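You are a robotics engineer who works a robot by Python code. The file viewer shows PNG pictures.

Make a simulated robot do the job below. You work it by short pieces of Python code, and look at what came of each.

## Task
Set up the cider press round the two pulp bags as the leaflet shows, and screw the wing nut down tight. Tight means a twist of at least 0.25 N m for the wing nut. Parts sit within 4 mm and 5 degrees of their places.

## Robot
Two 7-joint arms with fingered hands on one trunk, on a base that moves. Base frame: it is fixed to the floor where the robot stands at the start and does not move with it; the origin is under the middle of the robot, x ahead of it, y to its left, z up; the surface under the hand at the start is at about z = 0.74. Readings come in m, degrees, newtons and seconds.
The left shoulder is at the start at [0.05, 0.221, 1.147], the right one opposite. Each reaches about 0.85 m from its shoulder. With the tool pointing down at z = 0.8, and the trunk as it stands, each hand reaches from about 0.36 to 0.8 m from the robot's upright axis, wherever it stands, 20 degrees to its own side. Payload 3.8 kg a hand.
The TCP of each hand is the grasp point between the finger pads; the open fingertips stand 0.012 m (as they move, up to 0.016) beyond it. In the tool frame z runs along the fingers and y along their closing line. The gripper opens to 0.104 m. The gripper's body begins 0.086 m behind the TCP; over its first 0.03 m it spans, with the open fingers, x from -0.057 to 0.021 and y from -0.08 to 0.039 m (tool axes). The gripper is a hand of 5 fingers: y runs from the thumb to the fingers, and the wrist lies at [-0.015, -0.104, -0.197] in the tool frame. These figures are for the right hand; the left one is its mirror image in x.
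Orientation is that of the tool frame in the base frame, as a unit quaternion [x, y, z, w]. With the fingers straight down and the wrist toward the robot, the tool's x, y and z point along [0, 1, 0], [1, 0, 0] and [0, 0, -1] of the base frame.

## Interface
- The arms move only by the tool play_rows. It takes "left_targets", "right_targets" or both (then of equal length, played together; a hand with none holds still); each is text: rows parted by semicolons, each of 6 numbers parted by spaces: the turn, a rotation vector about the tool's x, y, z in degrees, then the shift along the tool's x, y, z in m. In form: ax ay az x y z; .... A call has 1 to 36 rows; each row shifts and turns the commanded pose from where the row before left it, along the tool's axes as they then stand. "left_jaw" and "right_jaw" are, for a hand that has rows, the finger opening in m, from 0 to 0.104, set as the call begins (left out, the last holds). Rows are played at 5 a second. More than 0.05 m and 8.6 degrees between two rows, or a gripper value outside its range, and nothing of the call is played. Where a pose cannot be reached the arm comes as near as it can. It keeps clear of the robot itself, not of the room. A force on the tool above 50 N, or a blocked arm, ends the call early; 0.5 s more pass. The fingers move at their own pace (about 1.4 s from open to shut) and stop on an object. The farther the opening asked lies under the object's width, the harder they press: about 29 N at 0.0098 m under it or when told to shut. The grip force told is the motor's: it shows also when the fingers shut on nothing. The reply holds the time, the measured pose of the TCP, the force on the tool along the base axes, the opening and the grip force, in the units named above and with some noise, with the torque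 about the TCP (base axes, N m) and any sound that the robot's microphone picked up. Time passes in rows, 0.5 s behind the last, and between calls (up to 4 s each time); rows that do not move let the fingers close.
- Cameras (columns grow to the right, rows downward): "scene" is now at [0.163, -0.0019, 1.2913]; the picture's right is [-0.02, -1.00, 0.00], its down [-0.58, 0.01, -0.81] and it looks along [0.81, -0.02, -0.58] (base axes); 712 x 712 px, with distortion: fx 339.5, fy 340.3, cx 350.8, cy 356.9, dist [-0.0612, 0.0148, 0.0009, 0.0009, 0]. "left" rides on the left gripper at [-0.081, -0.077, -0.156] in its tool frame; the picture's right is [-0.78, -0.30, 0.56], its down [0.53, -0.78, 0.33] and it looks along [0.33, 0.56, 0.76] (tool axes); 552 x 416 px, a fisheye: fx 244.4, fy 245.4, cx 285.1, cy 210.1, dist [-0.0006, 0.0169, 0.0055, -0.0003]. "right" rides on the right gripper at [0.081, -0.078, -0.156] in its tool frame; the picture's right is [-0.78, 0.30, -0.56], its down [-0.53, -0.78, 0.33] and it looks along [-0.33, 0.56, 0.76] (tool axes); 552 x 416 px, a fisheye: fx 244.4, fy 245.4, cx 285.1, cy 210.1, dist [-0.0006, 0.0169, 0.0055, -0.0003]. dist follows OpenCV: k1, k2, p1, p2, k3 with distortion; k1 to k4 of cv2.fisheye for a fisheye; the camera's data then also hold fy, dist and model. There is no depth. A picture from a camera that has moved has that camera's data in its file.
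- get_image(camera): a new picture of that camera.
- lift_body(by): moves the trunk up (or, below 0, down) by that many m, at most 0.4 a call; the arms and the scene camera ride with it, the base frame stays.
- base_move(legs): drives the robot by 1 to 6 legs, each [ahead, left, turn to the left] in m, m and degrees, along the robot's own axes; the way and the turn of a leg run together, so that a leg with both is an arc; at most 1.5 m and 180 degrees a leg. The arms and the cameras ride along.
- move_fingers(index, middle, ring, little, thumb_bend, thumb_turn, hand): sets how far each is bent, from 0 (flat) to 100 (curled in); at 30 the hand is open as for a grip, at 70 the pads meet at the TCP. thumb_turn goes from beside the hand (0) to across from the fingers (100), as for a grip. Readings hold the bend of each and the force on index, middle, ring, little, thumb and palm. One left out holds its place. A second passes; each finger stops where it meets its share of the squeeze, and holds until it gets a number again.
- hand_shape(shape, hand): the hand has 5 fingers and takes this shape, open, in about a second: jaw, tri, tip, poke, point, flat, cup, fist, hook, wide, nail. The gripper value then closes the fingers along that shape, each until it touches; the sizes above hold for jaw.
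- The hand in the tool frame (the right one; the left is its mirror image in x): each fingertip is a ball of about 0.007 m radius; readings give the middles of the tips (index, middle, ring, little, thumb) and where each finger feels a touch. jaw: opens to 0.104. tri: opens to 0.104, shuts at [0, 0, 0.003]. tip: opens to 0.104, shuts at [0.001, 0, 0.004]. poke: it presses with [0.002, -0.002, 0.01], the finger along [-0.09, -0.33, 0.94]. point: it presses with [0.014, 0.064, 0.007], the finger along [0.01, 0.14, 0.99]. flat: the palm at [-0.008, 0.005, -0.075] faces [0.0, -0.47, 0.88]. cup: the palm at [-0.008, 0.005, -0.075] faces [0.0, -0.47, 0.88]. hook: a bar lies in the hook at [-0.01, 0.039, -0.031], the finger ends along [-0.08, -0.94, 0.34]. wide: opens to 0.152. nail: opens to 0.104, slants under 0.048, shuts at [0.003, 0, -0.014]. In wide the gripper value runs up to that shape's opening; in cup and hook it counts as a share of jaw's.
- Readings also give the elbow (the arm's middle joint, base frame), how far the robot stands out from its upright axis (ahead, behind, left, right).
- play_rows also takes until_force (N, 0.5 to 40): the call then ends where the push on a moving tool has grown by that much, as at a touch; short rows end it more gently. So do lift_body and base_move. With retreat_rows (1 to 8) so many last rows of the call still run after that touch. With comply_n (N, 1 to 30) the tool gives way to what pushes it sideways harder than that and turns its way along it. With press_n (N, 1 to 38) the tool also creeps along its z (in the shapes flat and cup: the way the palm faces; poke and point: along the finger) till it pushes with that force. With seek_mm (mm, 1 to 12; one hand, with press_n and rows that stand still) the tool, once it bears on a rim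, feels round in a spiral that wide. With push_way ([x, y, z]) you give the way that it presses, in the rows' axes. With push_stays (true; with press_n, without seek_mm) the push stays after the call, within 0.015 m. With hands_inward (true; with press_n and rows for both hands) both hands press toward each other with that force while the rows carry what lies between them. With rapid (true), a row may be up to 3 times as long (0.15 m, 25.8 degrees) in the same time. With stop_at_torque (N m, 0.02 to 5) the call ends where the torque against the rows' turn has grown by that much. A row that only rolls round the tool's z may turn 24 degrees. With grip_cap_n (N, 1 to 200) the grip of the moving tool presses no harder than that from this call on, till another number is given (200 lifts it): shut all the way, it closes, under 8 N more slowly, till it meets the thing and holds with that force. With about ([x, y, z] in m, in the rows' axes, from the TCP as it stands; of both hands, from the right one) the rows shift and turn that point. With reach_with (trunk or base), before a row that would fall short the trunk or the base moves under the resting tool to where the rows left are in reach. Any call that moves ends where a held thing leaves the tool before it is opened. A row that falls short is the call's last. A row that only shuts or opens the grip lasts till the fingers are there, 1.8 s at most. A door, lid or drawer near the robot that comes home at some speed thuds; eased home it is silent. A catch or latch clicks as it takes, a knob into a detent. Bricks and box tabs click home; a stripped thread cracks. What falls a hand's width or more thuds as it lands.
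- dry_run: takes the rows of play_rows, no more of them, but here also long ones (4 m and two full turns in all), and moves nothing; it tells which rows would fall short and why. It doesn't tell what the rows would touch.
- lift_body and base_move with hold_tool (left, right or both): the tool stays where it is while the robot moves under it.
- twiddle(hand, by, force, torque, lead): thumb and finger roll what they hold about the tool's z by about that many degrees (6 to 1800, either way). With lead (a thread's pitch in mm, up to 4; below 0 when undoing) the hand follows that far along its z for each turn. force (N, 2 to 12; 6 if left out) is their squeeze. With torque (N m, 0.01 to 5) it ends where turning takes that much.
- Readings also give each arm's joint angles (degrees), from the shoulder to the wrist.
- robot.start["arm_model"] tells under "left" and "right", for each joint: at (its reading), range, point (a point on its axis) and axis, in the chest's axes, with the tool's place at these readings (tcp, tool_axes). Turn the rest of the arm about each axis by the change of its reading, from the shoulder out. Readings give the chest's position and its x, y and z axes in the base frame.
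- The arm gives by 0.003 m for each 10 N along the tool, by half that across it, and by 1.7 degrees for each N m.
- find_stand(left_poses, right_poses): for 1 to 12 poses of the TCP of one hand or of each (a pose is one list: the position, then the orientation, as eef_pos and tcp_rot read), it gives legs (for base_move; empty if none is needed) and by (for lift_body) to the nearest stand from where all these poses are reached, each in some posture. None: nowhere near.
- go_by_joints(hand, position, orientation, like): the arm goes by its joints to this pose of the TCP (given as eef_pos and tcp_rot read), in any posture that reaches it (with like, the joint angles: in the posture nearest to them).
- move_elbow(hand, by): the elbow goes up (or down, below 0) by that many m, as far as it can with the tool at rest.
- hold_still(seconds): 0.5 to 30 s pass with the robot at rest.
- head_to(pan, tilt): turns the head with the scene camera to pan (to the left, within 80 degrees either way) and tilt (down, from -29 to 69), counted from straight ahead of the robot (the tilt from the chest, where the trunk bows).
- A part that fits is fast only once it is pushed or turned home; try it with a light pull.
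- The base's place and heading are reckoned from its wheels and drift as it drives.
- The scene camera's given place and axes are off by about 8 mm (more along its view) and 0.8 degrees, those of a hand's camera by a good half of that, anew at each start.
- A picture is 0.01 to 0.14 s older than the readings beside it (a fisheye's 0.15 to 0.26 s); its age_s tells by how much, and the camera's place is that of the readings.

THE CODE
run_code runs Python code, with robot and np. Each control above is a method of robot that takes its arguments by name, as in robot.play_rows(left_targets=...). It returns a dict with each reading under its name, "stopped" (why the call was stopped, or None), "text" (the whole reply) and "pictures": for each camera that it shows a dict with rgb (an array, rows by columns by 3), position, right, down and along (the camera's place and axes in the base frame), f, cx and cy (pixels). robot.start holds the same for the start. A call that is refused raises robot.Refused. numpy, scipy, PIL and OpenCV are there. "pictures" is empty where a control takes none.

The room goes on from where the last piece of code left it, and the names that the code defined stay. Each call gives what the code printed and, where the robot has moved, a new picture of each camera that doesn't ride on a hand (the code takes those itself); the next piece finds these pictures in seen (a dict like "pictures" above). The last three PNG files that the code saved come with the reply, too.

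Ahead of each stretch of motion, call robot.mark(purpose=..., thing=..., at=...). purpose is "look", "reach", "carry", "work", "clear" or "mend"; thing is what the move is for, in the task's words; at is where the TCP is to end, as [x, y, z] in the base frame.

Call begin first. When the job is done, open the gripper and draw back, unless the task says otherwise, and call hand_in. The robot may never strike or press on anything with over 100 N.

Request:
begin()

```text
The code runs in /workdir/runs/start0.
time_s: 0.0
left_eef_pos: [0.5361, 0.2484, 0.9745]
left_tcp_rot: [0.707, 0.707, 0.0, 0.0]
left_contact_force: [0.2, 0.6, 0.7]
left_moment: [0.01, -0.04, 0.0]
left_gripper_width: 0.1038
left_grip_force: 0.0
left_shape: jaw
left_bend: [30.0, 30.0, 30.0, 30.0, 30.0, 97.0]
left_finger forces: [0.0, 0.0, 0.0, 0.0, 0.1, 0.1]
left_fingertips: [[-0.0065, 0.0586, 0.0029], [0.0109, 0.0592, 0.0039], [0.029, 0.0599, 0.0001], [0.0433, 0.0569, -0.0191], [-0.0003, -0.0595, 0.0022]]
left_joint angles: [39.1, 19.4, -3.0, 115.1, 19.8, -106.8, 11.2]
left_elbow: [0.2218, 0.3179, 0.9273]
right_eef_pos: [0.5713, -0.232, 0.9491]
right_tcp_rot: [0.708, 0.707, -0.001, 0.001]
right_contact_force: [0.4, 0.2, 0.3]
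right_moment: [0.0, -0.03, 0.04]
right_gripper_width: 0.1038
right_grip_force: 0.1
right_shape: jaw
right_bend: [30.0, 30.0, 30.0, 30.0, 30.0, 97.0]
right_finger forces: [0.1, 0.0, 0.0, 0.1, 0.0, 0.1]
right_fingertips: [[0.0059, 0.0585, 0.0039], [-0.0111, 0.0597, 0.0041], [-0.0281, 0.059, 0.0], [-0.0432, 0.0571, -0.0191], [0.0001, -0.0593, 0.0015]]
right_joint angles: [41.3, 19.6, -8.4, 107.3, 19.0, -99.9, 13.6]
right_elbow: [0.2279, -0.3141, 0.9288]
trunk travel left (down, up): [-0.225, 0.231]
robot x, y, heading: [0.0, -0.0016, -0.0]
stands out: [0.646, 0.322, 0.381, 0.38]
chest position: [0.0109, -0.001, 1.1521]
chest axes: [[0.99, 0.0, -0.1411], [0.0, 1.0, 0.0], [0.1411, 0.0, 0.99]]
head pan, tilt: [-1.1, 27.3]
at 0 s; pictures: scene
```

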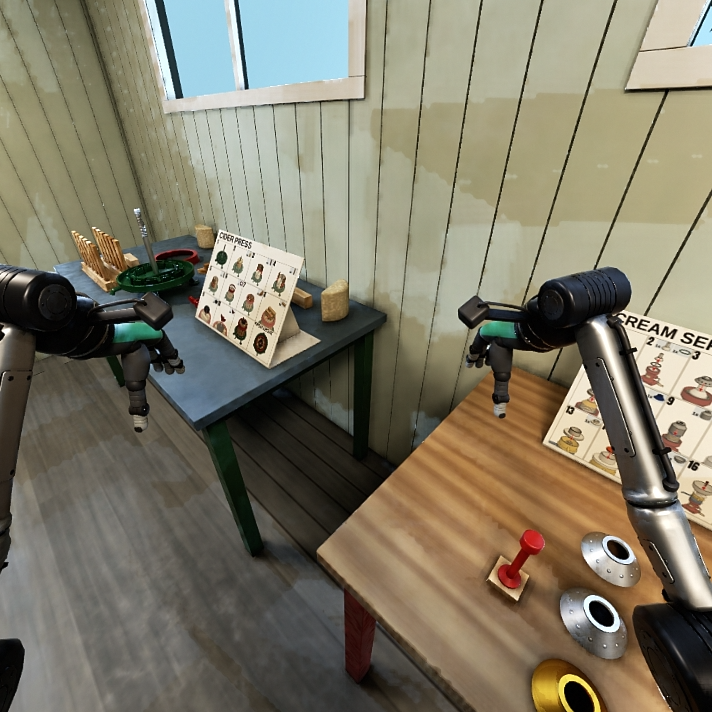

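```python
import numpy as np, cv2, json
from PIL import Image
s=robot.start
print(s.keys())
print({k:(v if k!='rgb' else v.shape) for k,v in s['pictures']['scene'].items()})
print(s['arm_model'])
im=s['pictures']['scene']['rgb']
Image.fromarray(im[180:440,40:400]).resize((1440,1040),Image.LANCZOS).save('a.png')
print([m for m in dir(robot) if not m.startswith('_')])
```

```text
dict_keys(['stopped', 'text', 'time_s', 'left_eef_pos', 'left_tcp_rot', 'left_contact_force', 'left_moment', 'left_gripper_width', 'left_grip_force', 'left_shape', 'left_bend', 'left_finger forces', 'left_fingertips', 'left_joint angles', 'left_elbow', 'right_eef_pos', 'right_tcp_rot', 'right_contact_force', 'right_moment', 'right_gripper_width', 'right_grip_force', 'right_shape', 'right_bend', 'right_finger forces', 'right_fingertips', 'right_joint angles', 'right_elbow', 'trunk travel left (down, up)', 'robot x, y, heading', 'stands out', 'chest position', 'chest axes', 'head pan, tilt', 'pictures', 'arm_model'])
{'position': array([ 0.163 , -0.0019,  1.2913]), 'right': array([-0.019 , -0.9998,  0.0027]), 'down': array([-0.5797,  0.0088, -0.8148]), 'along': array([ 0.8146, -0.017 , -0.5798]), 'f': 339.5, 'cx': 350.8, 'cy': 356.9, 'fy': 340.3, 'dist': array([-0.0612,  0.0148,  0.0009,  0.0009,  0.    ]), 'model': 'radial', 'age_s': 0.054, 'rgb': (712, 712, 3)}
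{'left': {'at': [39.14, 19.41, -3.01, 115.15, 19.82, -106.81, 11.21], 'range': [[-66.0, 170.0], [-23.0, 147.0], [-147.0, 147.0], [2.0, 144.0], [-164.0, 164.0], [-115.0, 115.0], [-172.0, 172.0]], 'point': [[0.0397, 0.1521, 0.0002], [0.0397, 0.2211, 0.0002], [0.0918, 0.2502, -0.0638], [0.2368, 0.3167, -0.1951], [0.3107, 0.3054, -0.1157], [0.4128, 0.264, 0.0782], [0.4518, 0.264, 0.0394]], 'axis': [[0.0, -1.0, 0.0], [0.7754, 0.0, 0.6315], [-0.5956, -0.3324, 0.7313], [0.169, -0.9418, -0.2905], [-0.4578, 0.186, -0.8694], [-0.1371, -0.9809, -0.1377], [-0.7085, -0.0001, 0.7057]], 'slides': [False, False, False, False, False, False, False], 'tcp': [0.544, 0.249, -0.1023], 'tool_axes': [[-0.0001, 1.0, 0.0], [0.99, 0.0001, 0.1411], [0.1411, 0.0, -0.99]]}, 'right': {'at': [41.33, 19.59, -8.44, 107.32, 19.04, -99.85, 13.6], 'range': [[-66.0, 170.0], [-23.0, 147.0], [-147.0, 147.0], [2.0, 144.0], [-164.0, 164.0], [-115.0, 115.0], [-172.0, 172.0]], 'point': [[0.0397, -0.1521, 0.0002], [0.0397, -0.2211, 0.0002], [0.0942, -0.2505, -0.0617], [0.2443, -0.3149, -0.1881], [0.327, -0.2989, -0.1187], [0.4507, -0.2472, 0.0595], [0.4896, -0.2472, 0.0207]], 'axis': [[0.0, -1.0, 0.0], [-0.7507, 0.0, -0.6606], [0.6224, -0.3353, -0.7073], [-0.109, -0.9319, 0.3459], [0.5547, 0.2317, 0.7991], [0.166, -0.9719, 0.1666], [0.7084, 0.0, -0.7058]], 'slides': [False, False, False, False, False, False, False], 'tcp': [0.5819, -0.2322, -0.1211], 'tool_axes': [[0.0, 1.0, -0.0001], [0.99, 0.0, 0.141], [0.141, -0.0001, -0.99]]}}
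['Refused', 'start']
at 0 s; pictures: a.png
```

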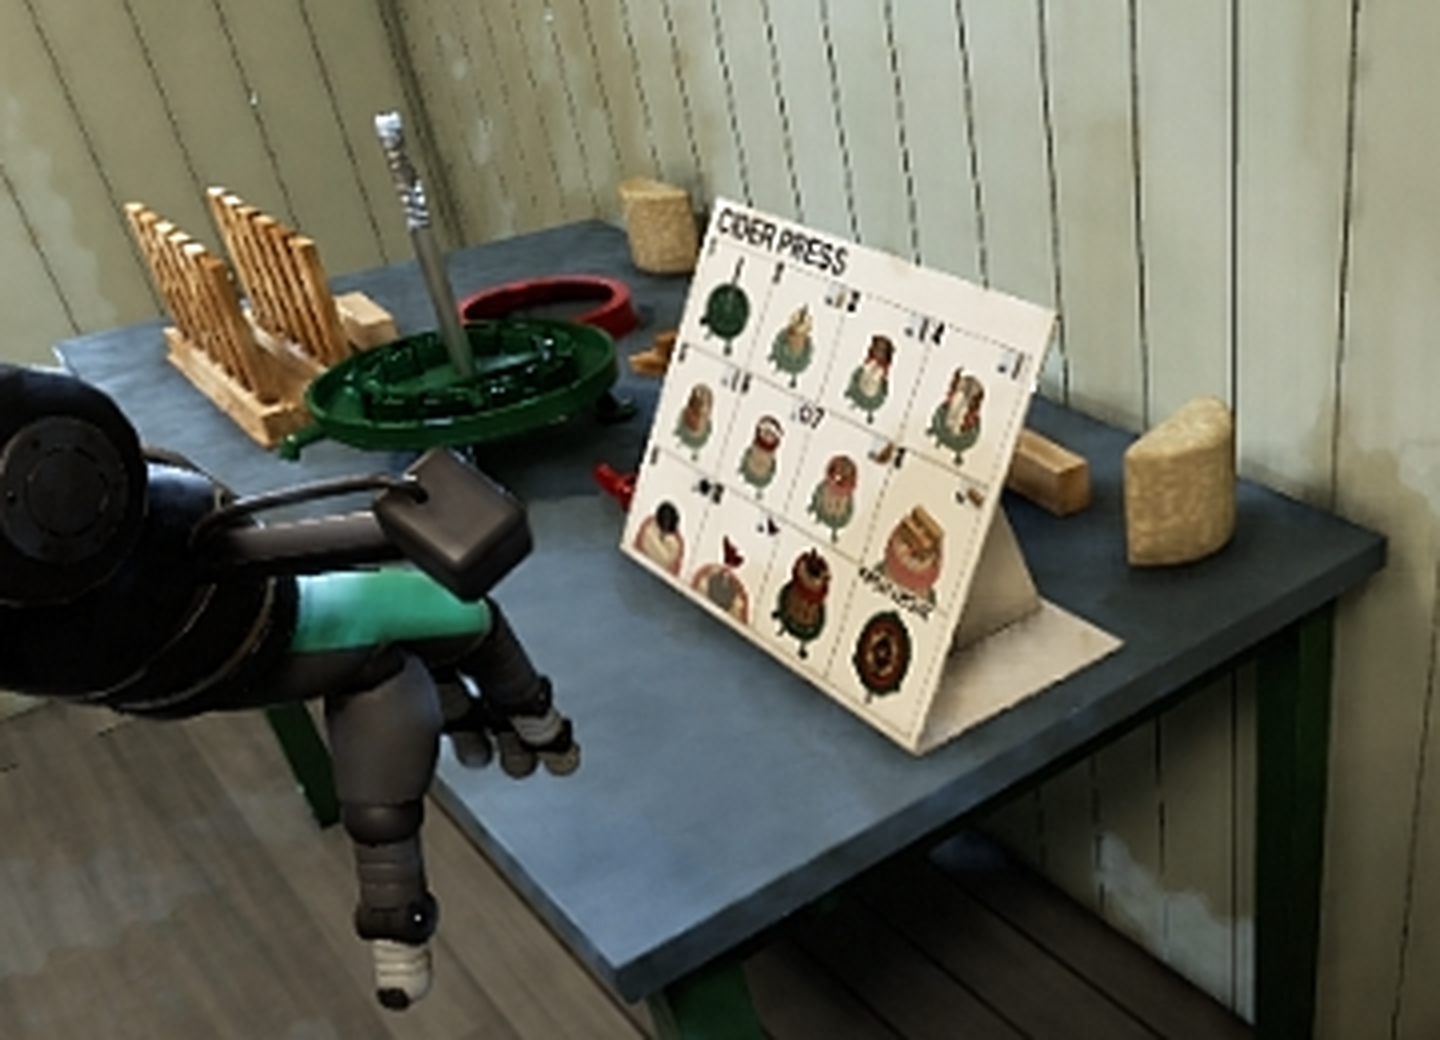

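```python
from scipy.spatial.transform import Rotation as Rot
np.set_printoptions(precision=4,suppress=True,linewidth=150)
def ray(p,u,v):
    K=np.array([[p['f'],0,p['cx']],[0,p.get('fy',p['f']),p['cy']],[0,0,1]])
    pt=np.array([[[u,v]]],float)
    d=np.array(p['dist'],float)
    if len(d)==4: x,y=cv2.fisheye.undistortPoints(pt,K,d)[0,0]
    else: x,y=cv2.undistortPointsIter(pt,K,d,None,None,(3,100,1e-9))[0,0]
    r=x*np.array(p['right'])+y*np.array(p['down'])+np.array(p['along'])
    return r/np.linalg.norm(r)
def onz(p,u,v,z):
    r=ray(p,u,v); o=np.array(p['position']); return o+r*(z-o[2])/r[2]
def proj(p,X):
    X=np.atleast_2d(np.array(X,float))-np.array(p['position'])
    C=np.stack([X@np.array(p['right']),X@np.array(p['down']),X@np.array(p['along'])],1)
    K=np.array([[p['f'],0,p['cx']],[0,p.get('fy',p['f']),p['cy']],[0,0,1]])
    d=np.array(p['dist'],float)
    if len(d)==4:
        r=np.hypot(C[:,0],C[:,1]); th=np.arctan2(r,C[:,2]); td=th*(1+d[0]*th**2+d[1]*th**4+d[2]*th**6+d[3]*th**8)
        s_=td/np.maximum(r,1e-9)
        return np.stack([K[0,0]*C[:,0]*s_+K[0,2],K[1,1]*C[:,1]*s_+K[1,2]],1)
    return cv2.projectPoints(C[:,None,:],np.zeros(3),np.zeros(3),K,d)[0][:,0]
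def tri(obs):
    A=np.zeros((3,3));b=np.zeros(3)
    for p,u,v in obs:
        r=ray(p,u,v);M=np.eye(3)-np.outer(r,r);A+=M;b+=M@np.array(p['position'])
    X=np.linalg.solve(A,b)
    return X,[float(np.linalg.norm(np.cross(X-np.array(p['position']),ray(p,u,v)))) for p,u,v in obs]
def crop(p,x0,y0,x1,y1,sc=4,name='a.png',grid=0):
    im=p['rgb'] if isinstance(p,dict) else p
    c=cv2.resize(im[y0:y1,x0:x1],None,fx=sc,fy=sc,interpolation=cv2.INTER_CUBIC)
    c=np.ascontiguousarray(c)
    if grid:
        for x in range((x0//grid+1)*grid,x1,grid):
            X=int((x-x0+.5)*sc); cv2.line(c,(X,0),(X,10),(255,255,0),1); cv2.putText(c,str(x),(X-12,22),0,.4,(255,255,0),1)
        for y in range((y0//grid+1)*grid,y1,grid):
            Y=int((y-y0+.5)*sc); cv2.line(c,(0,Y),(10,Y),(255,255,0),1); cv2.putText(c,str(y),(12,Y+4),0,.4,(255,255,0),1)
    Image.fromarray(c).save(name)
P0=s['pictures']['scene']
for z in (0.74,):
    for n,(u,v) in dict(bluenear=(195,422),blueright=(387,315),bluefarleft=(54,267),bluefar=(188,235),woodcorner=(317,552),woodfar=(492,372),woodedge=(470,712),leafR=(270,368),leafL=(195,317)).items(): print(n,onz(P0,u,v,z))
for n,(u,v) in dict(leg1=(255,555),leg2=(360,460),leg3=(122,386),redleg=(355,682)).items(): print(n,onz(P0,u,v,0))
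L0=robot.get_image(camera='left'); print(L0.keys())
L0=L0['pictures']['left']; R0=robot.get_image(camera='right')['pictures']['right']
Image.fromarray(np.hstack([L0['rgb'],R0['rgb']])).save('a.png')
```

```text
bluenear [0.6933 0.3343 0.74  ]
blueright [ 1.1805 -0.1456  0.74  ]
bluefarleft [1.7009 1.3881 0.74  ]
bluefar [2.1875 0.9171 0.74  ]
woodcorner [0.4126 0.045  0.74  ]
woodfar [ 0.8628 -0.393   0.74  ]
woodedge [ 0.2264 -0.1426  0.74  ]
leafR [0.8897 0.1999 0.74  ]
leafL [1.1797 0.5081 0.74  ]
leg1 [ 0.7381  0.3343 -0.    ]
leg2 [ 1.1577 -0.0666  0.    ]
leg3 [1.6998 1.337  0.    ]
redleg [ 0.381  -0.0206  0.    ]
dict_keys(['stopped', 'text', 'taken', 'pictures'])
at 0 s; pictures: a.png
```

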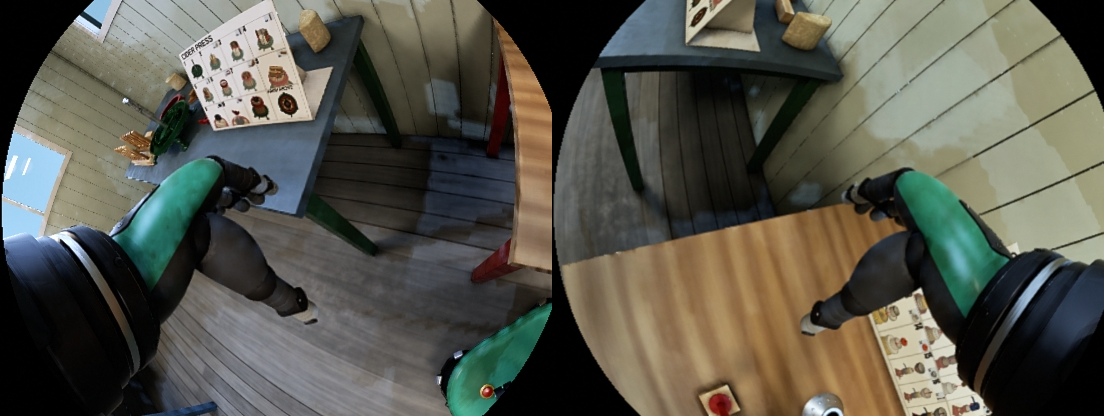

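```python
print(onz(P0,155,275,0.80))
robot.mark(purpose='look',thing='way to the cider press',at=[0.571,-0.232,0.949])
r=robot.head_to(pan=62,tilt=30)
print(r['text'])
```

```text
[1.4154 0.7375 0.8   ]
time_s: 1.7
left_eef_pos: [0.5361, 0.2484, 0.9745]
left_tcp_rot: [0.707, 0.707, 0.0, 0.0]
left_contact_force: [0.2, 0.1, 0.6]
left_moment: [-0.01, 0.02, 0.0]
left_gripper_width: 0.1038
left_grip_force: 0.1
left_shape: jaw
left_bend: [30.0, 30.0, 30.0, 30.0, 30.0, 97.0]
left_finger forces: [0.0, 0.0, 0.0, 0.1, 0.0, 0.0]
left_fingertips: [[-0.0065, 0.0586, 0.0029], [0.0109, 0.0592, 0.0039], [0.029, 0.0599, 0.0001], [0.0433, 0.0569, -0.0191], [-0.0003, -0.0595, 0.0022]]
left_joint angles: [39.1, 19.4, -3.0, 115.1, 19.8, -106.8, 11.2]
left_elbow: [0.2218, 0.3179, 0.9273]
right_eef_pos: [0.5713, -0.232, 0.9492]
right_tcp_rot: [0.708, 0.707, -0.001, 0.001]
right_contact_force: [0.4, 0.0, -0.5]
right_moment: [0.0, 0.0, 0.0]
right_gripper_width: 0.1038
right_grip_force: 0.1
right_shape: jaw
right_bend: [30.0, 30.0, 30.0, 30.0, 30.0, 97.0]
right_finger forces: [0.0, 0.0, 0.1, 0.0, 0.0, 0.1]
right_fingertips: [[0.0059, 0.0585, 0.0039], [-0.0111, 0.0597, 0.0041], [-0.0281, 0.059, 0.0], [-0.0432, 0.0571, -0.0191], [0.0001, -0.0593, 0.0015]]
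right_joint angles: [41.3, 19.6, -8.4, 107.3, 19.0, -99.9, 13.6]
right_elbow: [0.2279, -0.3141, 0.9288]
trunk travel left (down, up): [-0.225, 0.231]
robot x, y, heading: [0.0, -0.0016, -0.0]
stands out: [0.646, 0.322, 0.381, 0.38]
chest position: [0.0109, -0.001, 1.1521]
chest axes: [[0.99, 0.0, -0.1411], [0.0, 1.0, 0.0], [0.1411, 0.0, 0.99]]
head pan, tilt: [62.0, 30.0]
at 2 s; pictures: scene
```

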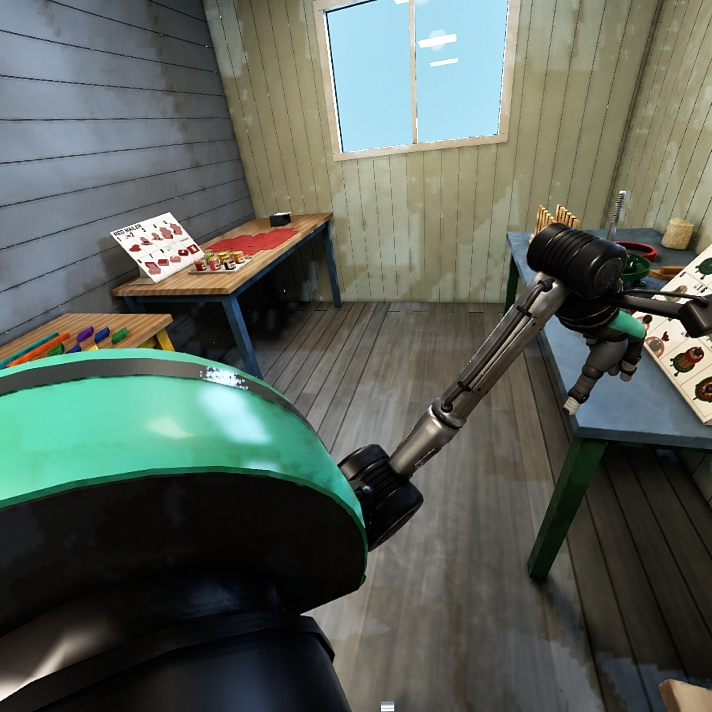

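```python
P1=seen['scene']
a=onz(P0,195,422,.74); b=onz(P0,54,267,.74)
print(onz(P1,577,424,.74),onz(P1,506,233,.74))
t=(b-a)/np.linalg.norm(b-a); print(np.degrees(np.arctan2(t[1],t[0])))
ang=np.radians(46); t=np.array([np.cos(ang),np.sin(ang),0]); n=np.array([np.sin(ang),-np.cos(ang),0])
def nt(X): return np.array([X@n,X@t,X[2]])
def ont(p,u,v,tt):
    r=ray(p,u,v);o=p['position']; return o+r*(tt-o@t)/(r@t)
print('leaf',nt(onz(P0,270,368,.74)),nt(ont(P0,304,258,nt(onz(P0,270,368,.74))[1])))
print('spindle top',[nt(x) if i==0 else x for i,x in enumerate(tri([(P0,137,209),(P1,624,192)]))], nt(ont(P0,137,209,1.516)))
print('cream leaf',nt(onz(P0,543,442,.74)))
for u,v in [(228,292),(333,213),(172,315)]: print(nt(onz(P1,u,v,.74)))
print('wall',nt(onz(P1,420,303,0)))
```

```text
[0.6997 0.3321 0.74  ] [1.6942 1.3803 0.74  ]
46.28101293498883
leaf [0.5011 0.7618 0.74  ] [0.6469 0.7618 1.0035]
spindle top [array([0.4682, 1.3423, 1.0728]), [0.0007216864719758687, 0.0007216864719761122]] [0.5176 1.516  1.0428]
cream leaf [0.7381 0.1326 0.74  ]
[-1.0206  1.3975  0.74  ]
[-1.0303  3.0267  0.74  ]
[-1.1595  1.1632  0.74  ]
wall [-0.2877  2.817   0.    ]
at 2 s; pictures: none, as the robot has not moved
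```

```python
def brief(r,h=None):
    keys=['time_s','stopped']
    for hh in (['left','right'] if h is None else [h]):
        keys+=[hh+'_eef_pos',hh+'_tcp_rot',hh+'_contact_force',hh+'_moment',hh+'_gripper_width',hh+'_grip_force',hh+'_finger forces',hh+'_joint angles']
    keys+=['robot x, y, heading','chest position']
    for k in keys: print(k,r.get(k))
    for k in r:
        if k not in s and k not in ('taken',): print('  *',k,r[k])
    print('  >',r['text'].split('\n')[0] if not r['text'].startswith('time_s') else '')
goal=1.03*t-0.12*n
robot.mark(purpose='look',thing='leaflet',at=[float(x) for x in (goal+0.571*n-0.232*t+[0,0,1.07])])
r=robot.lift_body(by=0.12)
r=robot.head_to(pan=0,tilt=35)
r=robot.base_move(legs=[[float(goal[0]),float(goal[1]),-44]])
brief(r)
```

```text
time_s 13.7
stopped stopped in leg 1: the robot was blocked (the scanner: something stands in the base's way); the commanded pose is now the measured one
left_eef_pos [1.0536, 0.3542, 1.0943]
left_tcp_rot [0.852, 0.524, -0.001, -0.001]
left_contact_force [0.3, 0.1, 0.1]
left_moment [0.03, 0.0, -0.01]
left_gripper_width 0.1038
left_grip_force 0.2
left_finger forces [0.0, 0.0, 0.1, 0.1, 0.0, 0.0]
left_joint angles [36.8, 21.5, -6.6, 107.8, 21.6, -102.1, 12.7]
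right_eef_pos [0.868, -0.091, 1.0698]
right_tcp_rot [0.851, 0.525, -0.002, -0.001]
right_contact_force [-0.4, 0.4, 0.1]
right_moment [0.01, -0.02, 0.02]
right_gripper_width 0.1038
right_grip_force 0.0
right_finger forces [0.0, 0.1, 0.0, 0.0, 0.1, 0.1]
right_joint angles [39.3, 19.3, -10.6, 99.4, 19.2, -95.8, 13.0]
robot x, y, heading [0.4585, 0.3736, -27.0]
chest position [0.4443, 0.3822, 1.2736]
  * stops so far 1
  * stopped in leg 1 the robot was blocked (the scanner: something stands in the base's way); the commanded pose is now the measured one
  >
at 14 s; pictures: scene
```

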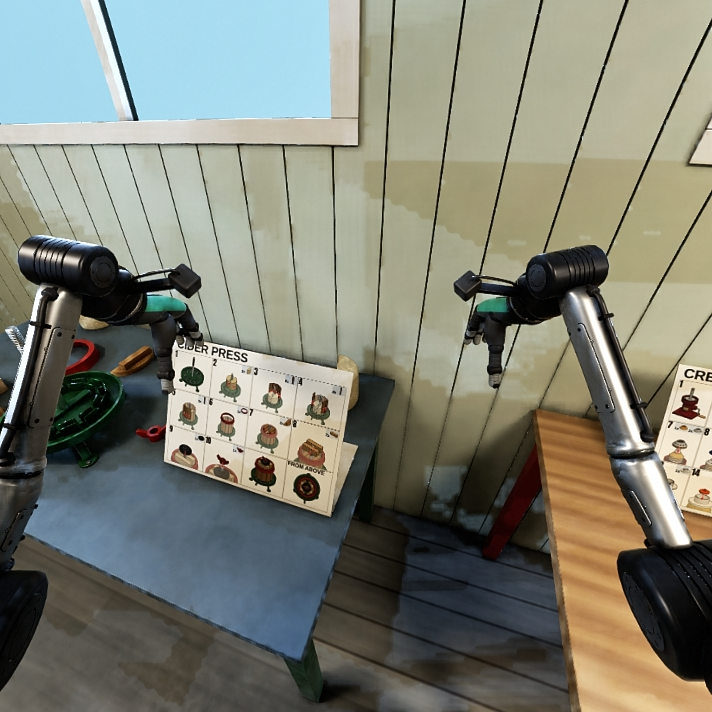

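```python
print(r['text'])
P2=seen['scene']
crop(P2,155,330,365,525,6,'a.png')
L2=robot.get_image(camera='left')['pictures']['left']; R2=robot.get_image(camera='right')['pictures']['right']
Image.fromarray(np.hstack([L2['rgb'],R2['rgb']])).resize((2208,832),Image.LANCZOS).save('b.png')
```

```text
time_s: 13.7
left_eef_pos: [1.0536, 0.3542, 1.0943]
left_tcp_rot: [0.852, 0.524, -0.001, -0.001]
left_contact_force: [0.3, 0.1, 0.1]
left_moment: [0.03, 0.0, -0.01]
left_gripper_width: 0.1038
left_grip_force: 0.2
left_shape: jaw
left_bend: [30.0, 30.0, 30.0, 30.0, 30.0, 97.0]
left_finger forces: [0.0, 0.0, 0.1, 0.1, 0.0, 0.0]
left_fingertips: [[-0.0065, 0.0586, 0.0029], [0.0109, 0.0592, 0.0039], [0.029, 0.0599, 0.0001], [0.0433, 0.0569, -0.0191], [-0.0003, -0.0595, 0.0022]]
left_joint angles: [36.8, 21.5, -6.6, 107.8, 21.6, -102.1, 12.7]
left_elbow: [0.7883, 0.5727, 1.0653]
right_eef_pos: [0.868, -0.091, 1.0698]
right_tcp_rot: [0.851, 0.525, -0.002, -0.001]
right_contact_force: [-0.4, 0.4, 0.1]
right_moment: [0.01, -0.02, 0.02]
right_gripper_width: 0.1038
right_grip_force: 0.0
right_shape: jaw
right_bend: [30.0, 30.0, 30.0, 30.0, 30.0, 97.0]
right_finger forces: [0.0, 0.1, 0.0, 0.0, 0.1, 0.1]
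right_fingertips: [[0.0059, 0.0585, 0.0039], [-0.0111, 0.0597, 0.0041], [-0.0281, 0.059, 0.0], [-0.0432, 0.0571, -0.0191], [0.0001, -0.0593, 0.0015]]
right_joint angles: [39.3, 19.3, -10.6, 99.4, 19.2, -95.8, 13.0]
right_elbow: [0.5133, -0.0026, 1.068]
trunk travel left (down, up): [-0.345, 0.112]
robot x, y, heading: [0.4585, 0.3736, -27.0]
stands out: [0.646, 0.327, 0.391, 0.378]
chest position: [0.4443, 0.3822, 1.2736]
chest axes: [[0.8924, -0.4499, -0.0346], [0.4501, 0.893, 0.0], [0.0309, -0.0156, 0.9994]]
head pan, tilt: [0.0, 35.0]
stops so far: 1
stopped in leg 1: the robot was blocked (the scanner: something stands in the base's way); the commanded pose is now the measured one
at 14 s; pictures: a.png
```

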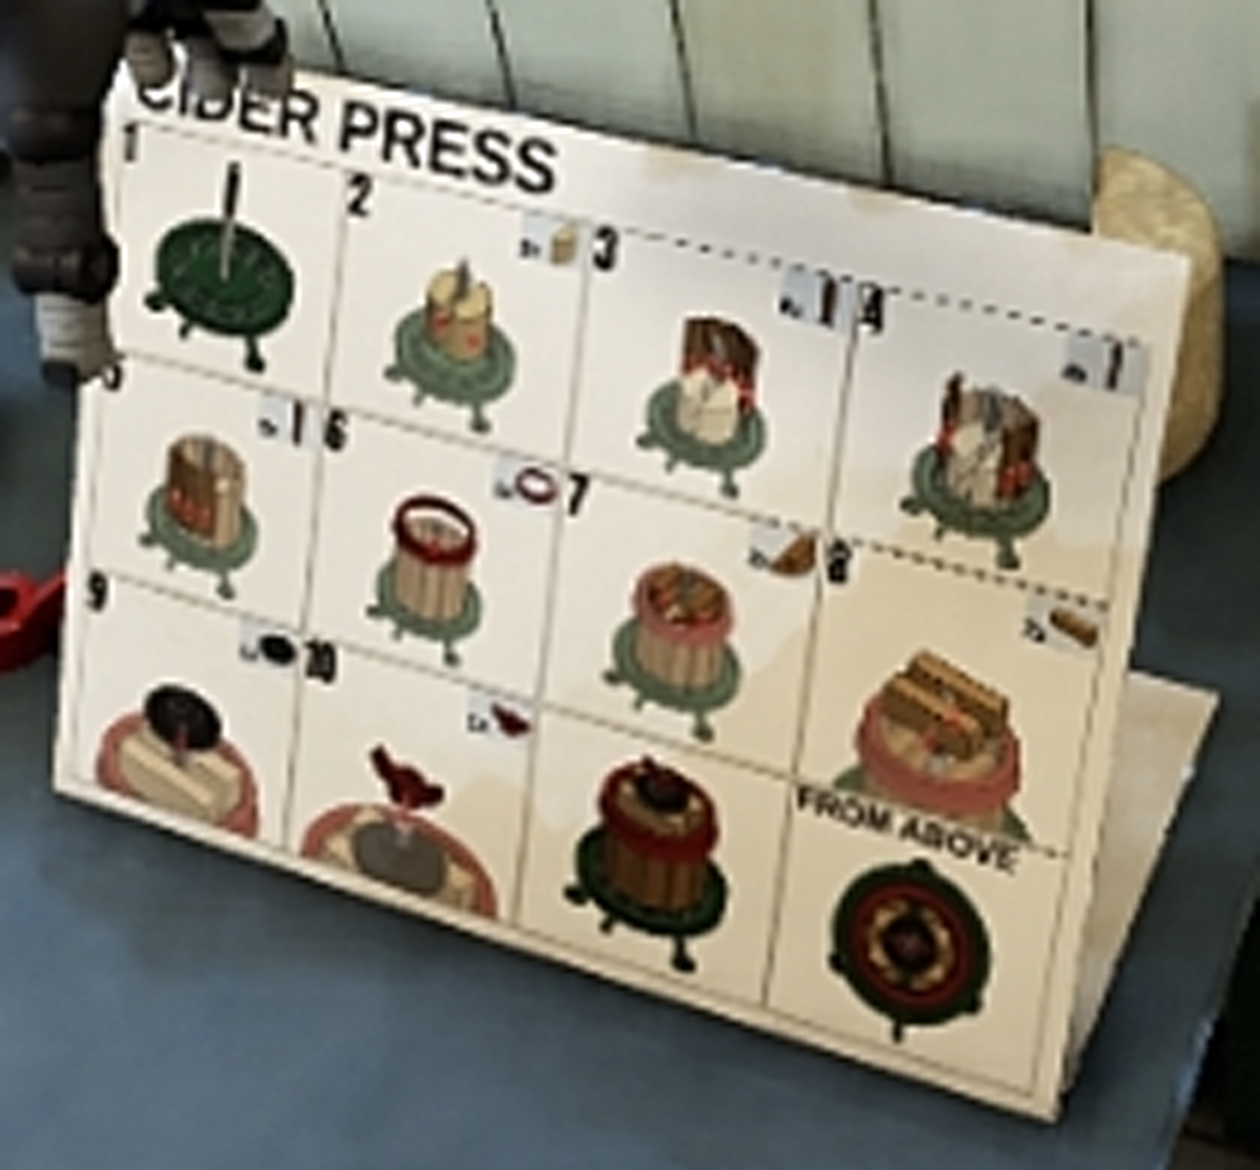

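View /workdir/runs/start0/b.png

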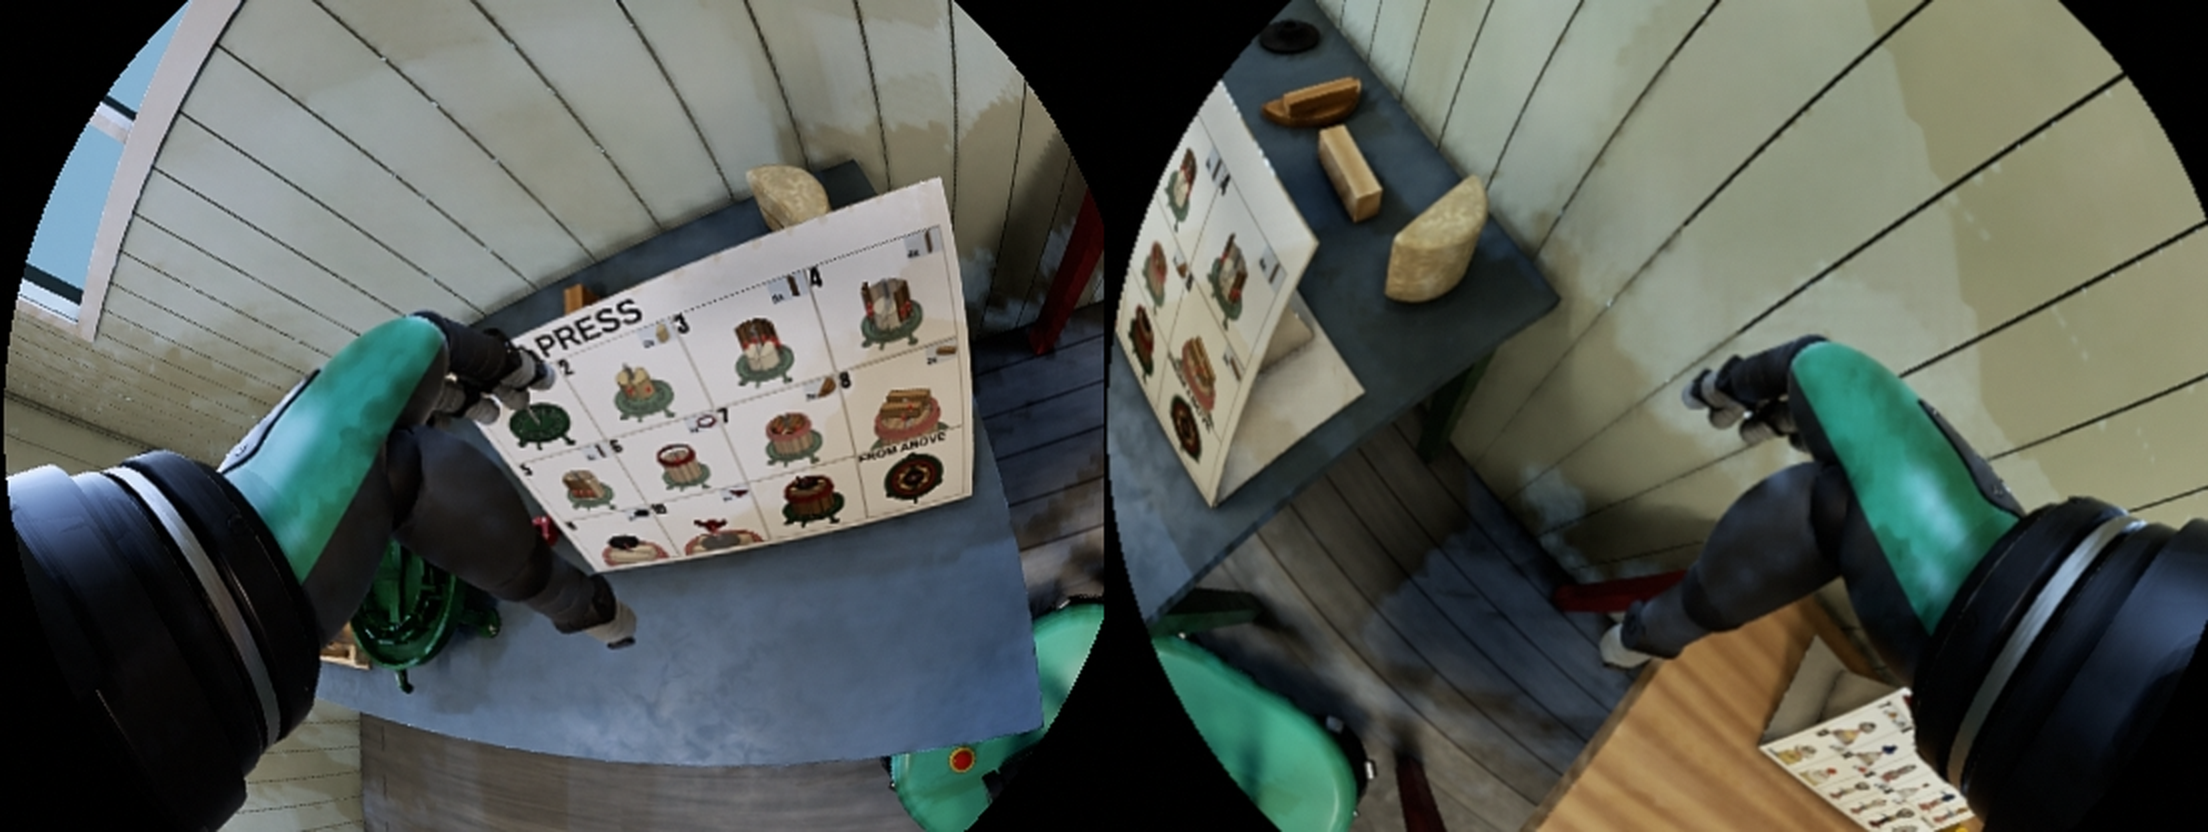

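```python
def shot(cam,k=1):
    ps=[robot.get_image(camera=cam)['pictures'][cam] for i in range(k)]
    p=dict(ps[-1]); p['rgb']=np.clip(np.mean([q['rgb'].astype(float) for q in ps],0)+.5,0,255).astype(np.uint8)
    p['sd']=float(np.std([q['rgb'].astype(float) for q in ps],0).mean())
    return p
L2=shot('left',6);R2=shot('right',6);P2=shot('scene',6);print(L2['sd'],P2['sd'])
c1,c2=onz(P2,164,462,.74),onz(P2,331,517,.74); print(nt(c1),nt(c2))
print(nt(tri([(P2,352,373),(L2,235,44.5),(P0,304,258)])[0]),nt(tri([(P2,331,517),(L2,243,123.5),(P0,270,368)])[0]))
def rect(p,O,U,V,w,h):
    uu,vv=np.meshgrid(np.linspace(0,1,w),np.linspace(0,1,h))
    X=O+uu.reshape(-1,1)*U+vv.reshape(-1,1)*V
    q=proj(p,X).reshape(h,w,2).astype(np.float32)
    return cv2.remap(p['rgb'],q[...,0],q[...,1],cv2.INTER_LANCZOS4)
tr=tri([(P2,352,373),(L2,235,44.5),(P0,304,258)])[0]
U=c2-c1;V=c2-tr;O=c1-V
Image.fromarray(rect(L2,O-.03*U-.03*V,U*1.06,V*1.06,1500,1060)).save('a.png')
Image.fromarray(rect(P2,O-.03*U-.03*V,U*1.06,V*1.06,1500,1060)).save('b.png')
crop(R2,20,0,240,180,6,'c.png',20)
```

```text
6.108776582898802 0.6952214255947117
[0.5088 1.1909 0.74  ] [0.5053 0.7658 0.74  ]
[0.6232 0.8211 1.0833] [0.371  0.6939 1.1009]
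at 14 s; pictures: a.png, b.png, c.png
```

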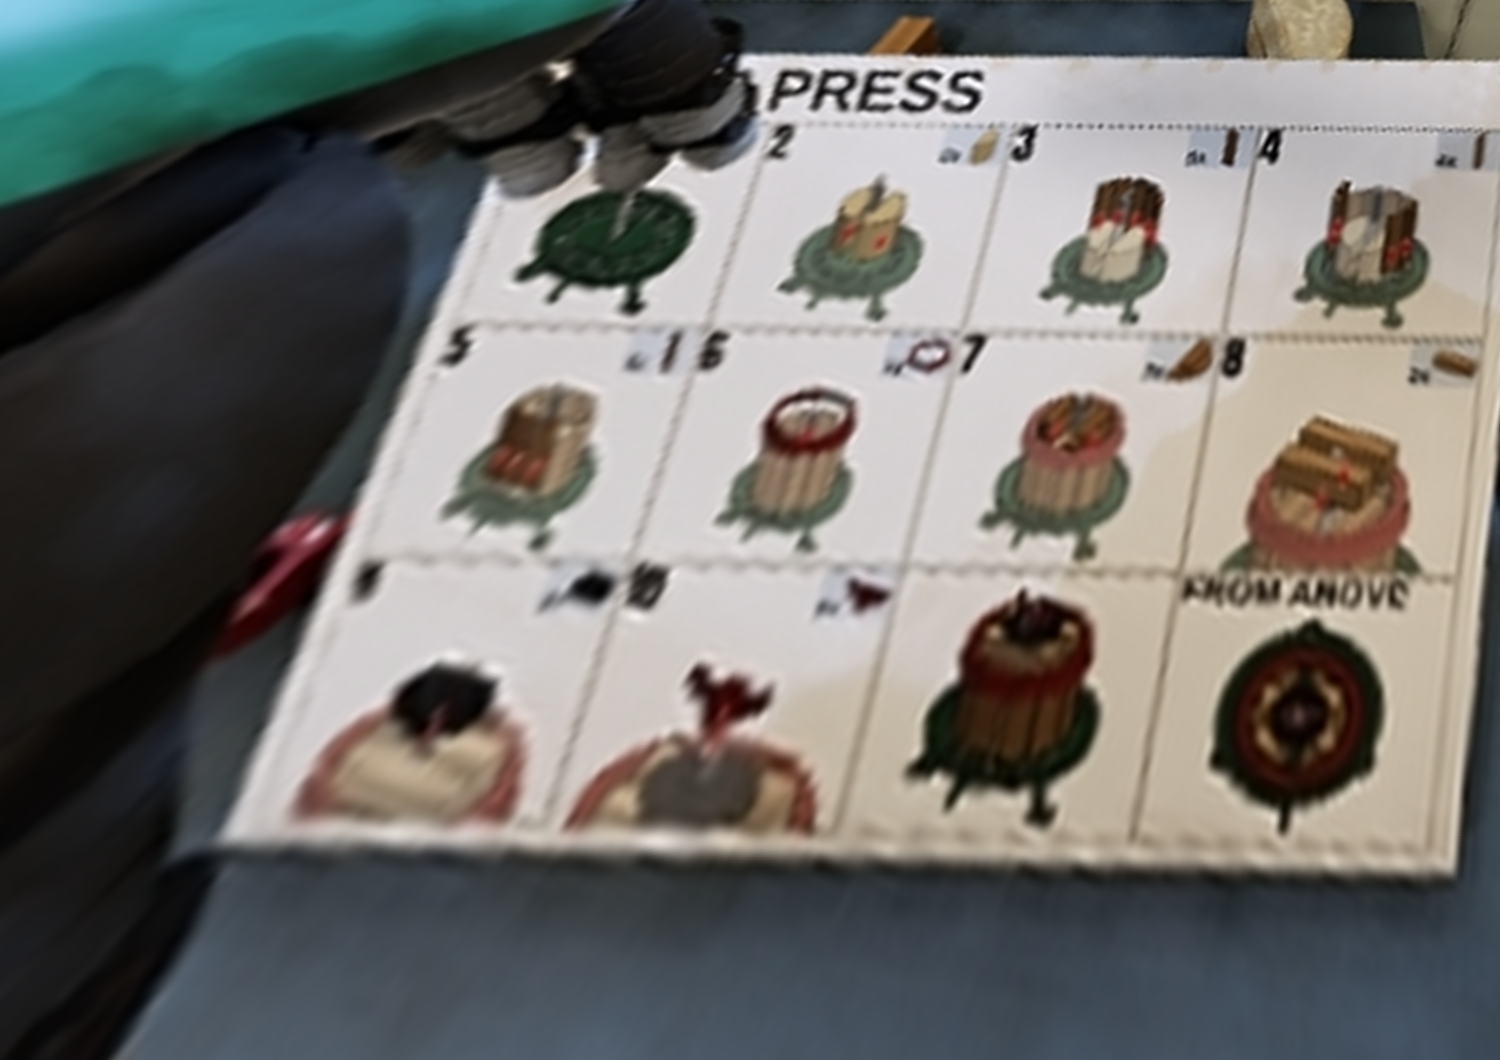

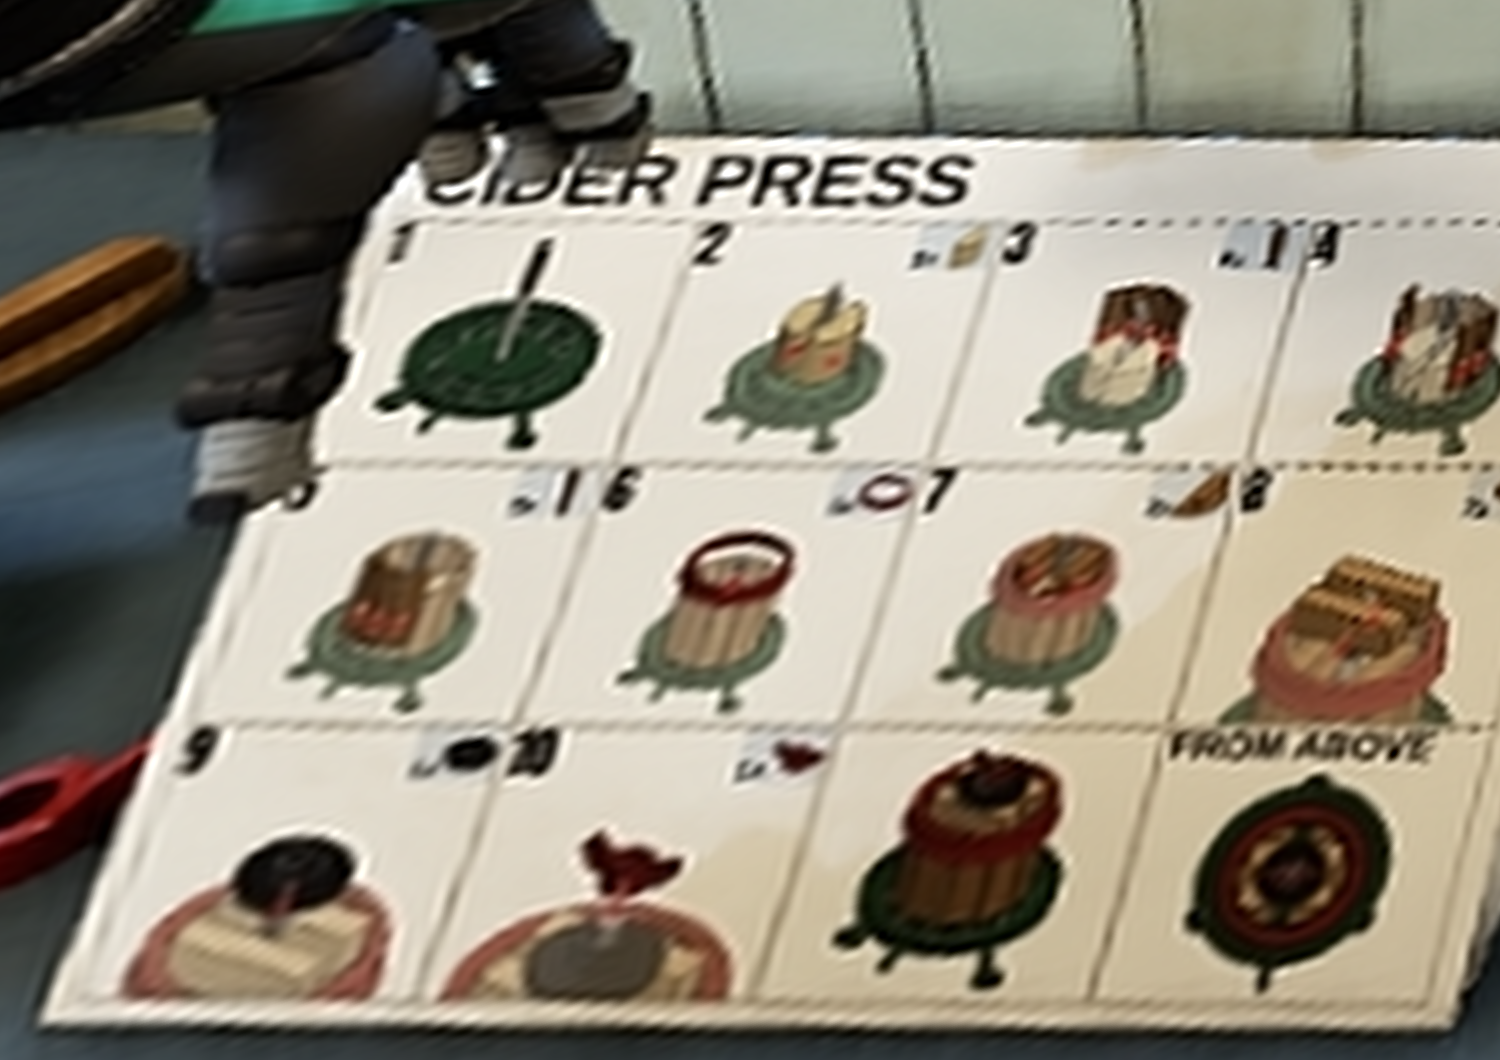

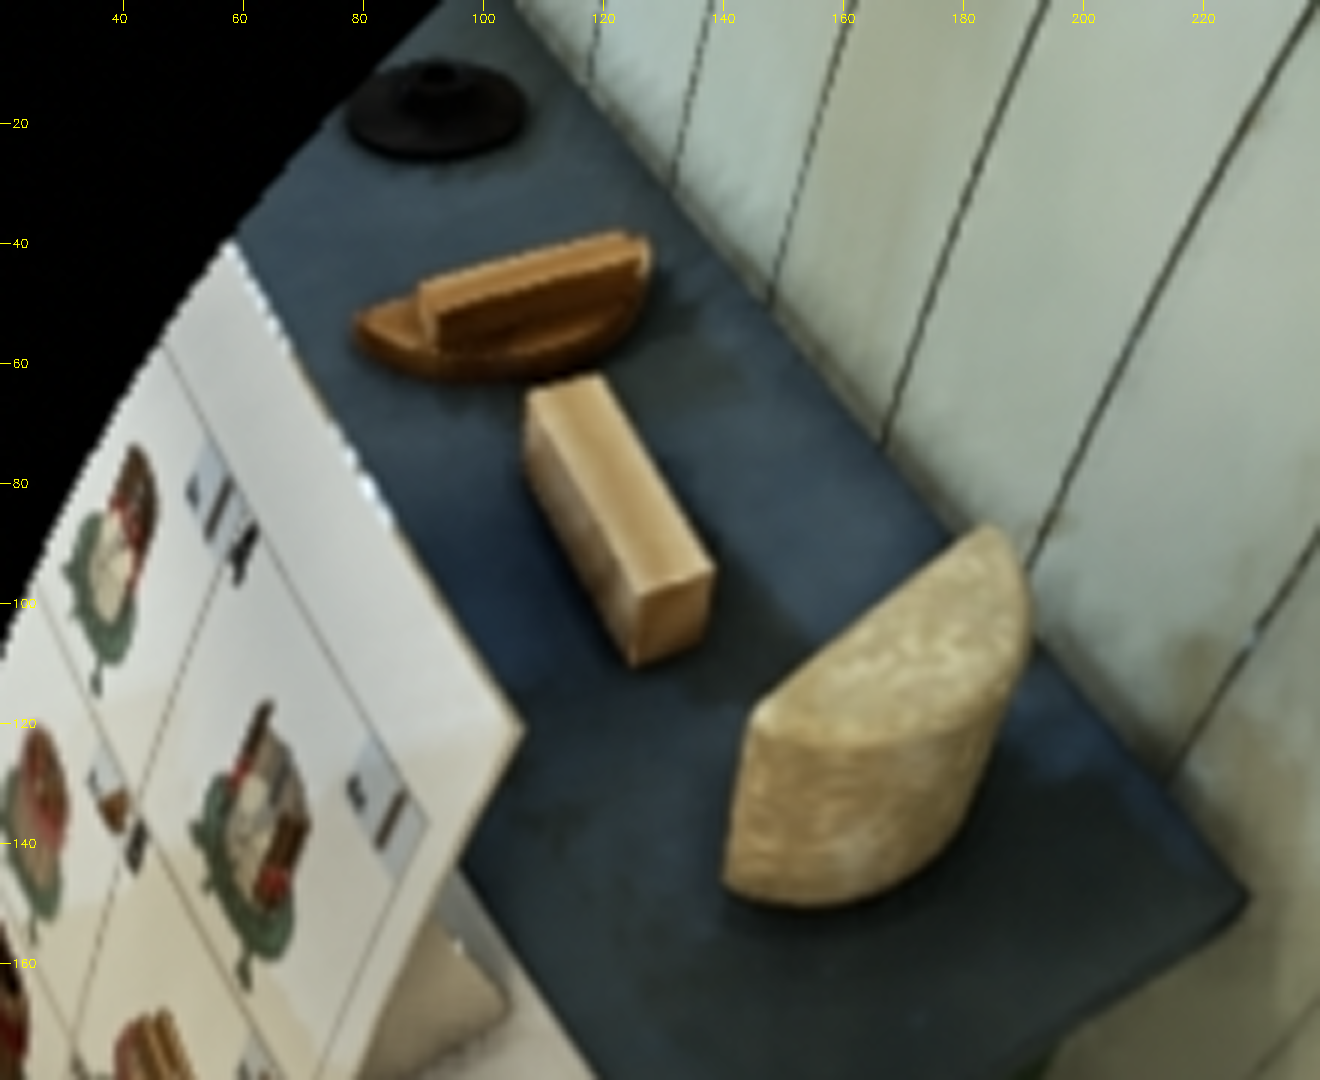

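```python
tr,e=tri([(P2,352,373),(L2,470,89),(P0,304,258),(R2,106.7,120.5)]); print(nt(tr),e)
br,e=tri([(P2,331,517),(L2,486,247),(P0,270,368),(R2,55,253)]); print(nt(br),e)
U=c2-c1;V=c2-tr;O=c1-V
Image.fromarray(rect(L2,O-.03*U-.03*V,U*1.06,V*1.06,1500,1060)).save('a.png')
for nm,(u,v) in dict(bagcorner=(140.5,147),blockcorner=(125,110),blockcorner2=(137,105),boardtip=(79,56),plate=(92,19),tablecorner=(227,149)).items(): print(nm,nt(onz(R2,u,v,.74)))
print('bagtop',nt(tri([(R2,145,118),(L2,375,89),(P0,321.5,293)])[0]))
crop(P2,0,300,220,520,6,'b.png',20)
```

```text
[0.6687 0.766  0.9985] [0.006581596038467998, 0.011090388702533567, 0.014335517582894159, 0.013307968411981754]
[0.5191 0.7655 0.7286] [0.008276448440633407, 0.014915474869570013, 0.013778504967697164, 0.007383731323021823]
bagcorner [0.7998 0.8308 0.74  ]
blockcorner [0.8252 0.9418 0.74  ]
blockcorner2 [0.8593 0.94   0.74  ]
boardtip [0.808  1.1885 0.74  ]
plate [0.9145 1.3543 0.74  ]
tablecorner [0.9802 0.7101 0.74  ]
bagtop [0.8229 0.8623 0.8477]
at 14 s; pictures: a.png, b.png
```

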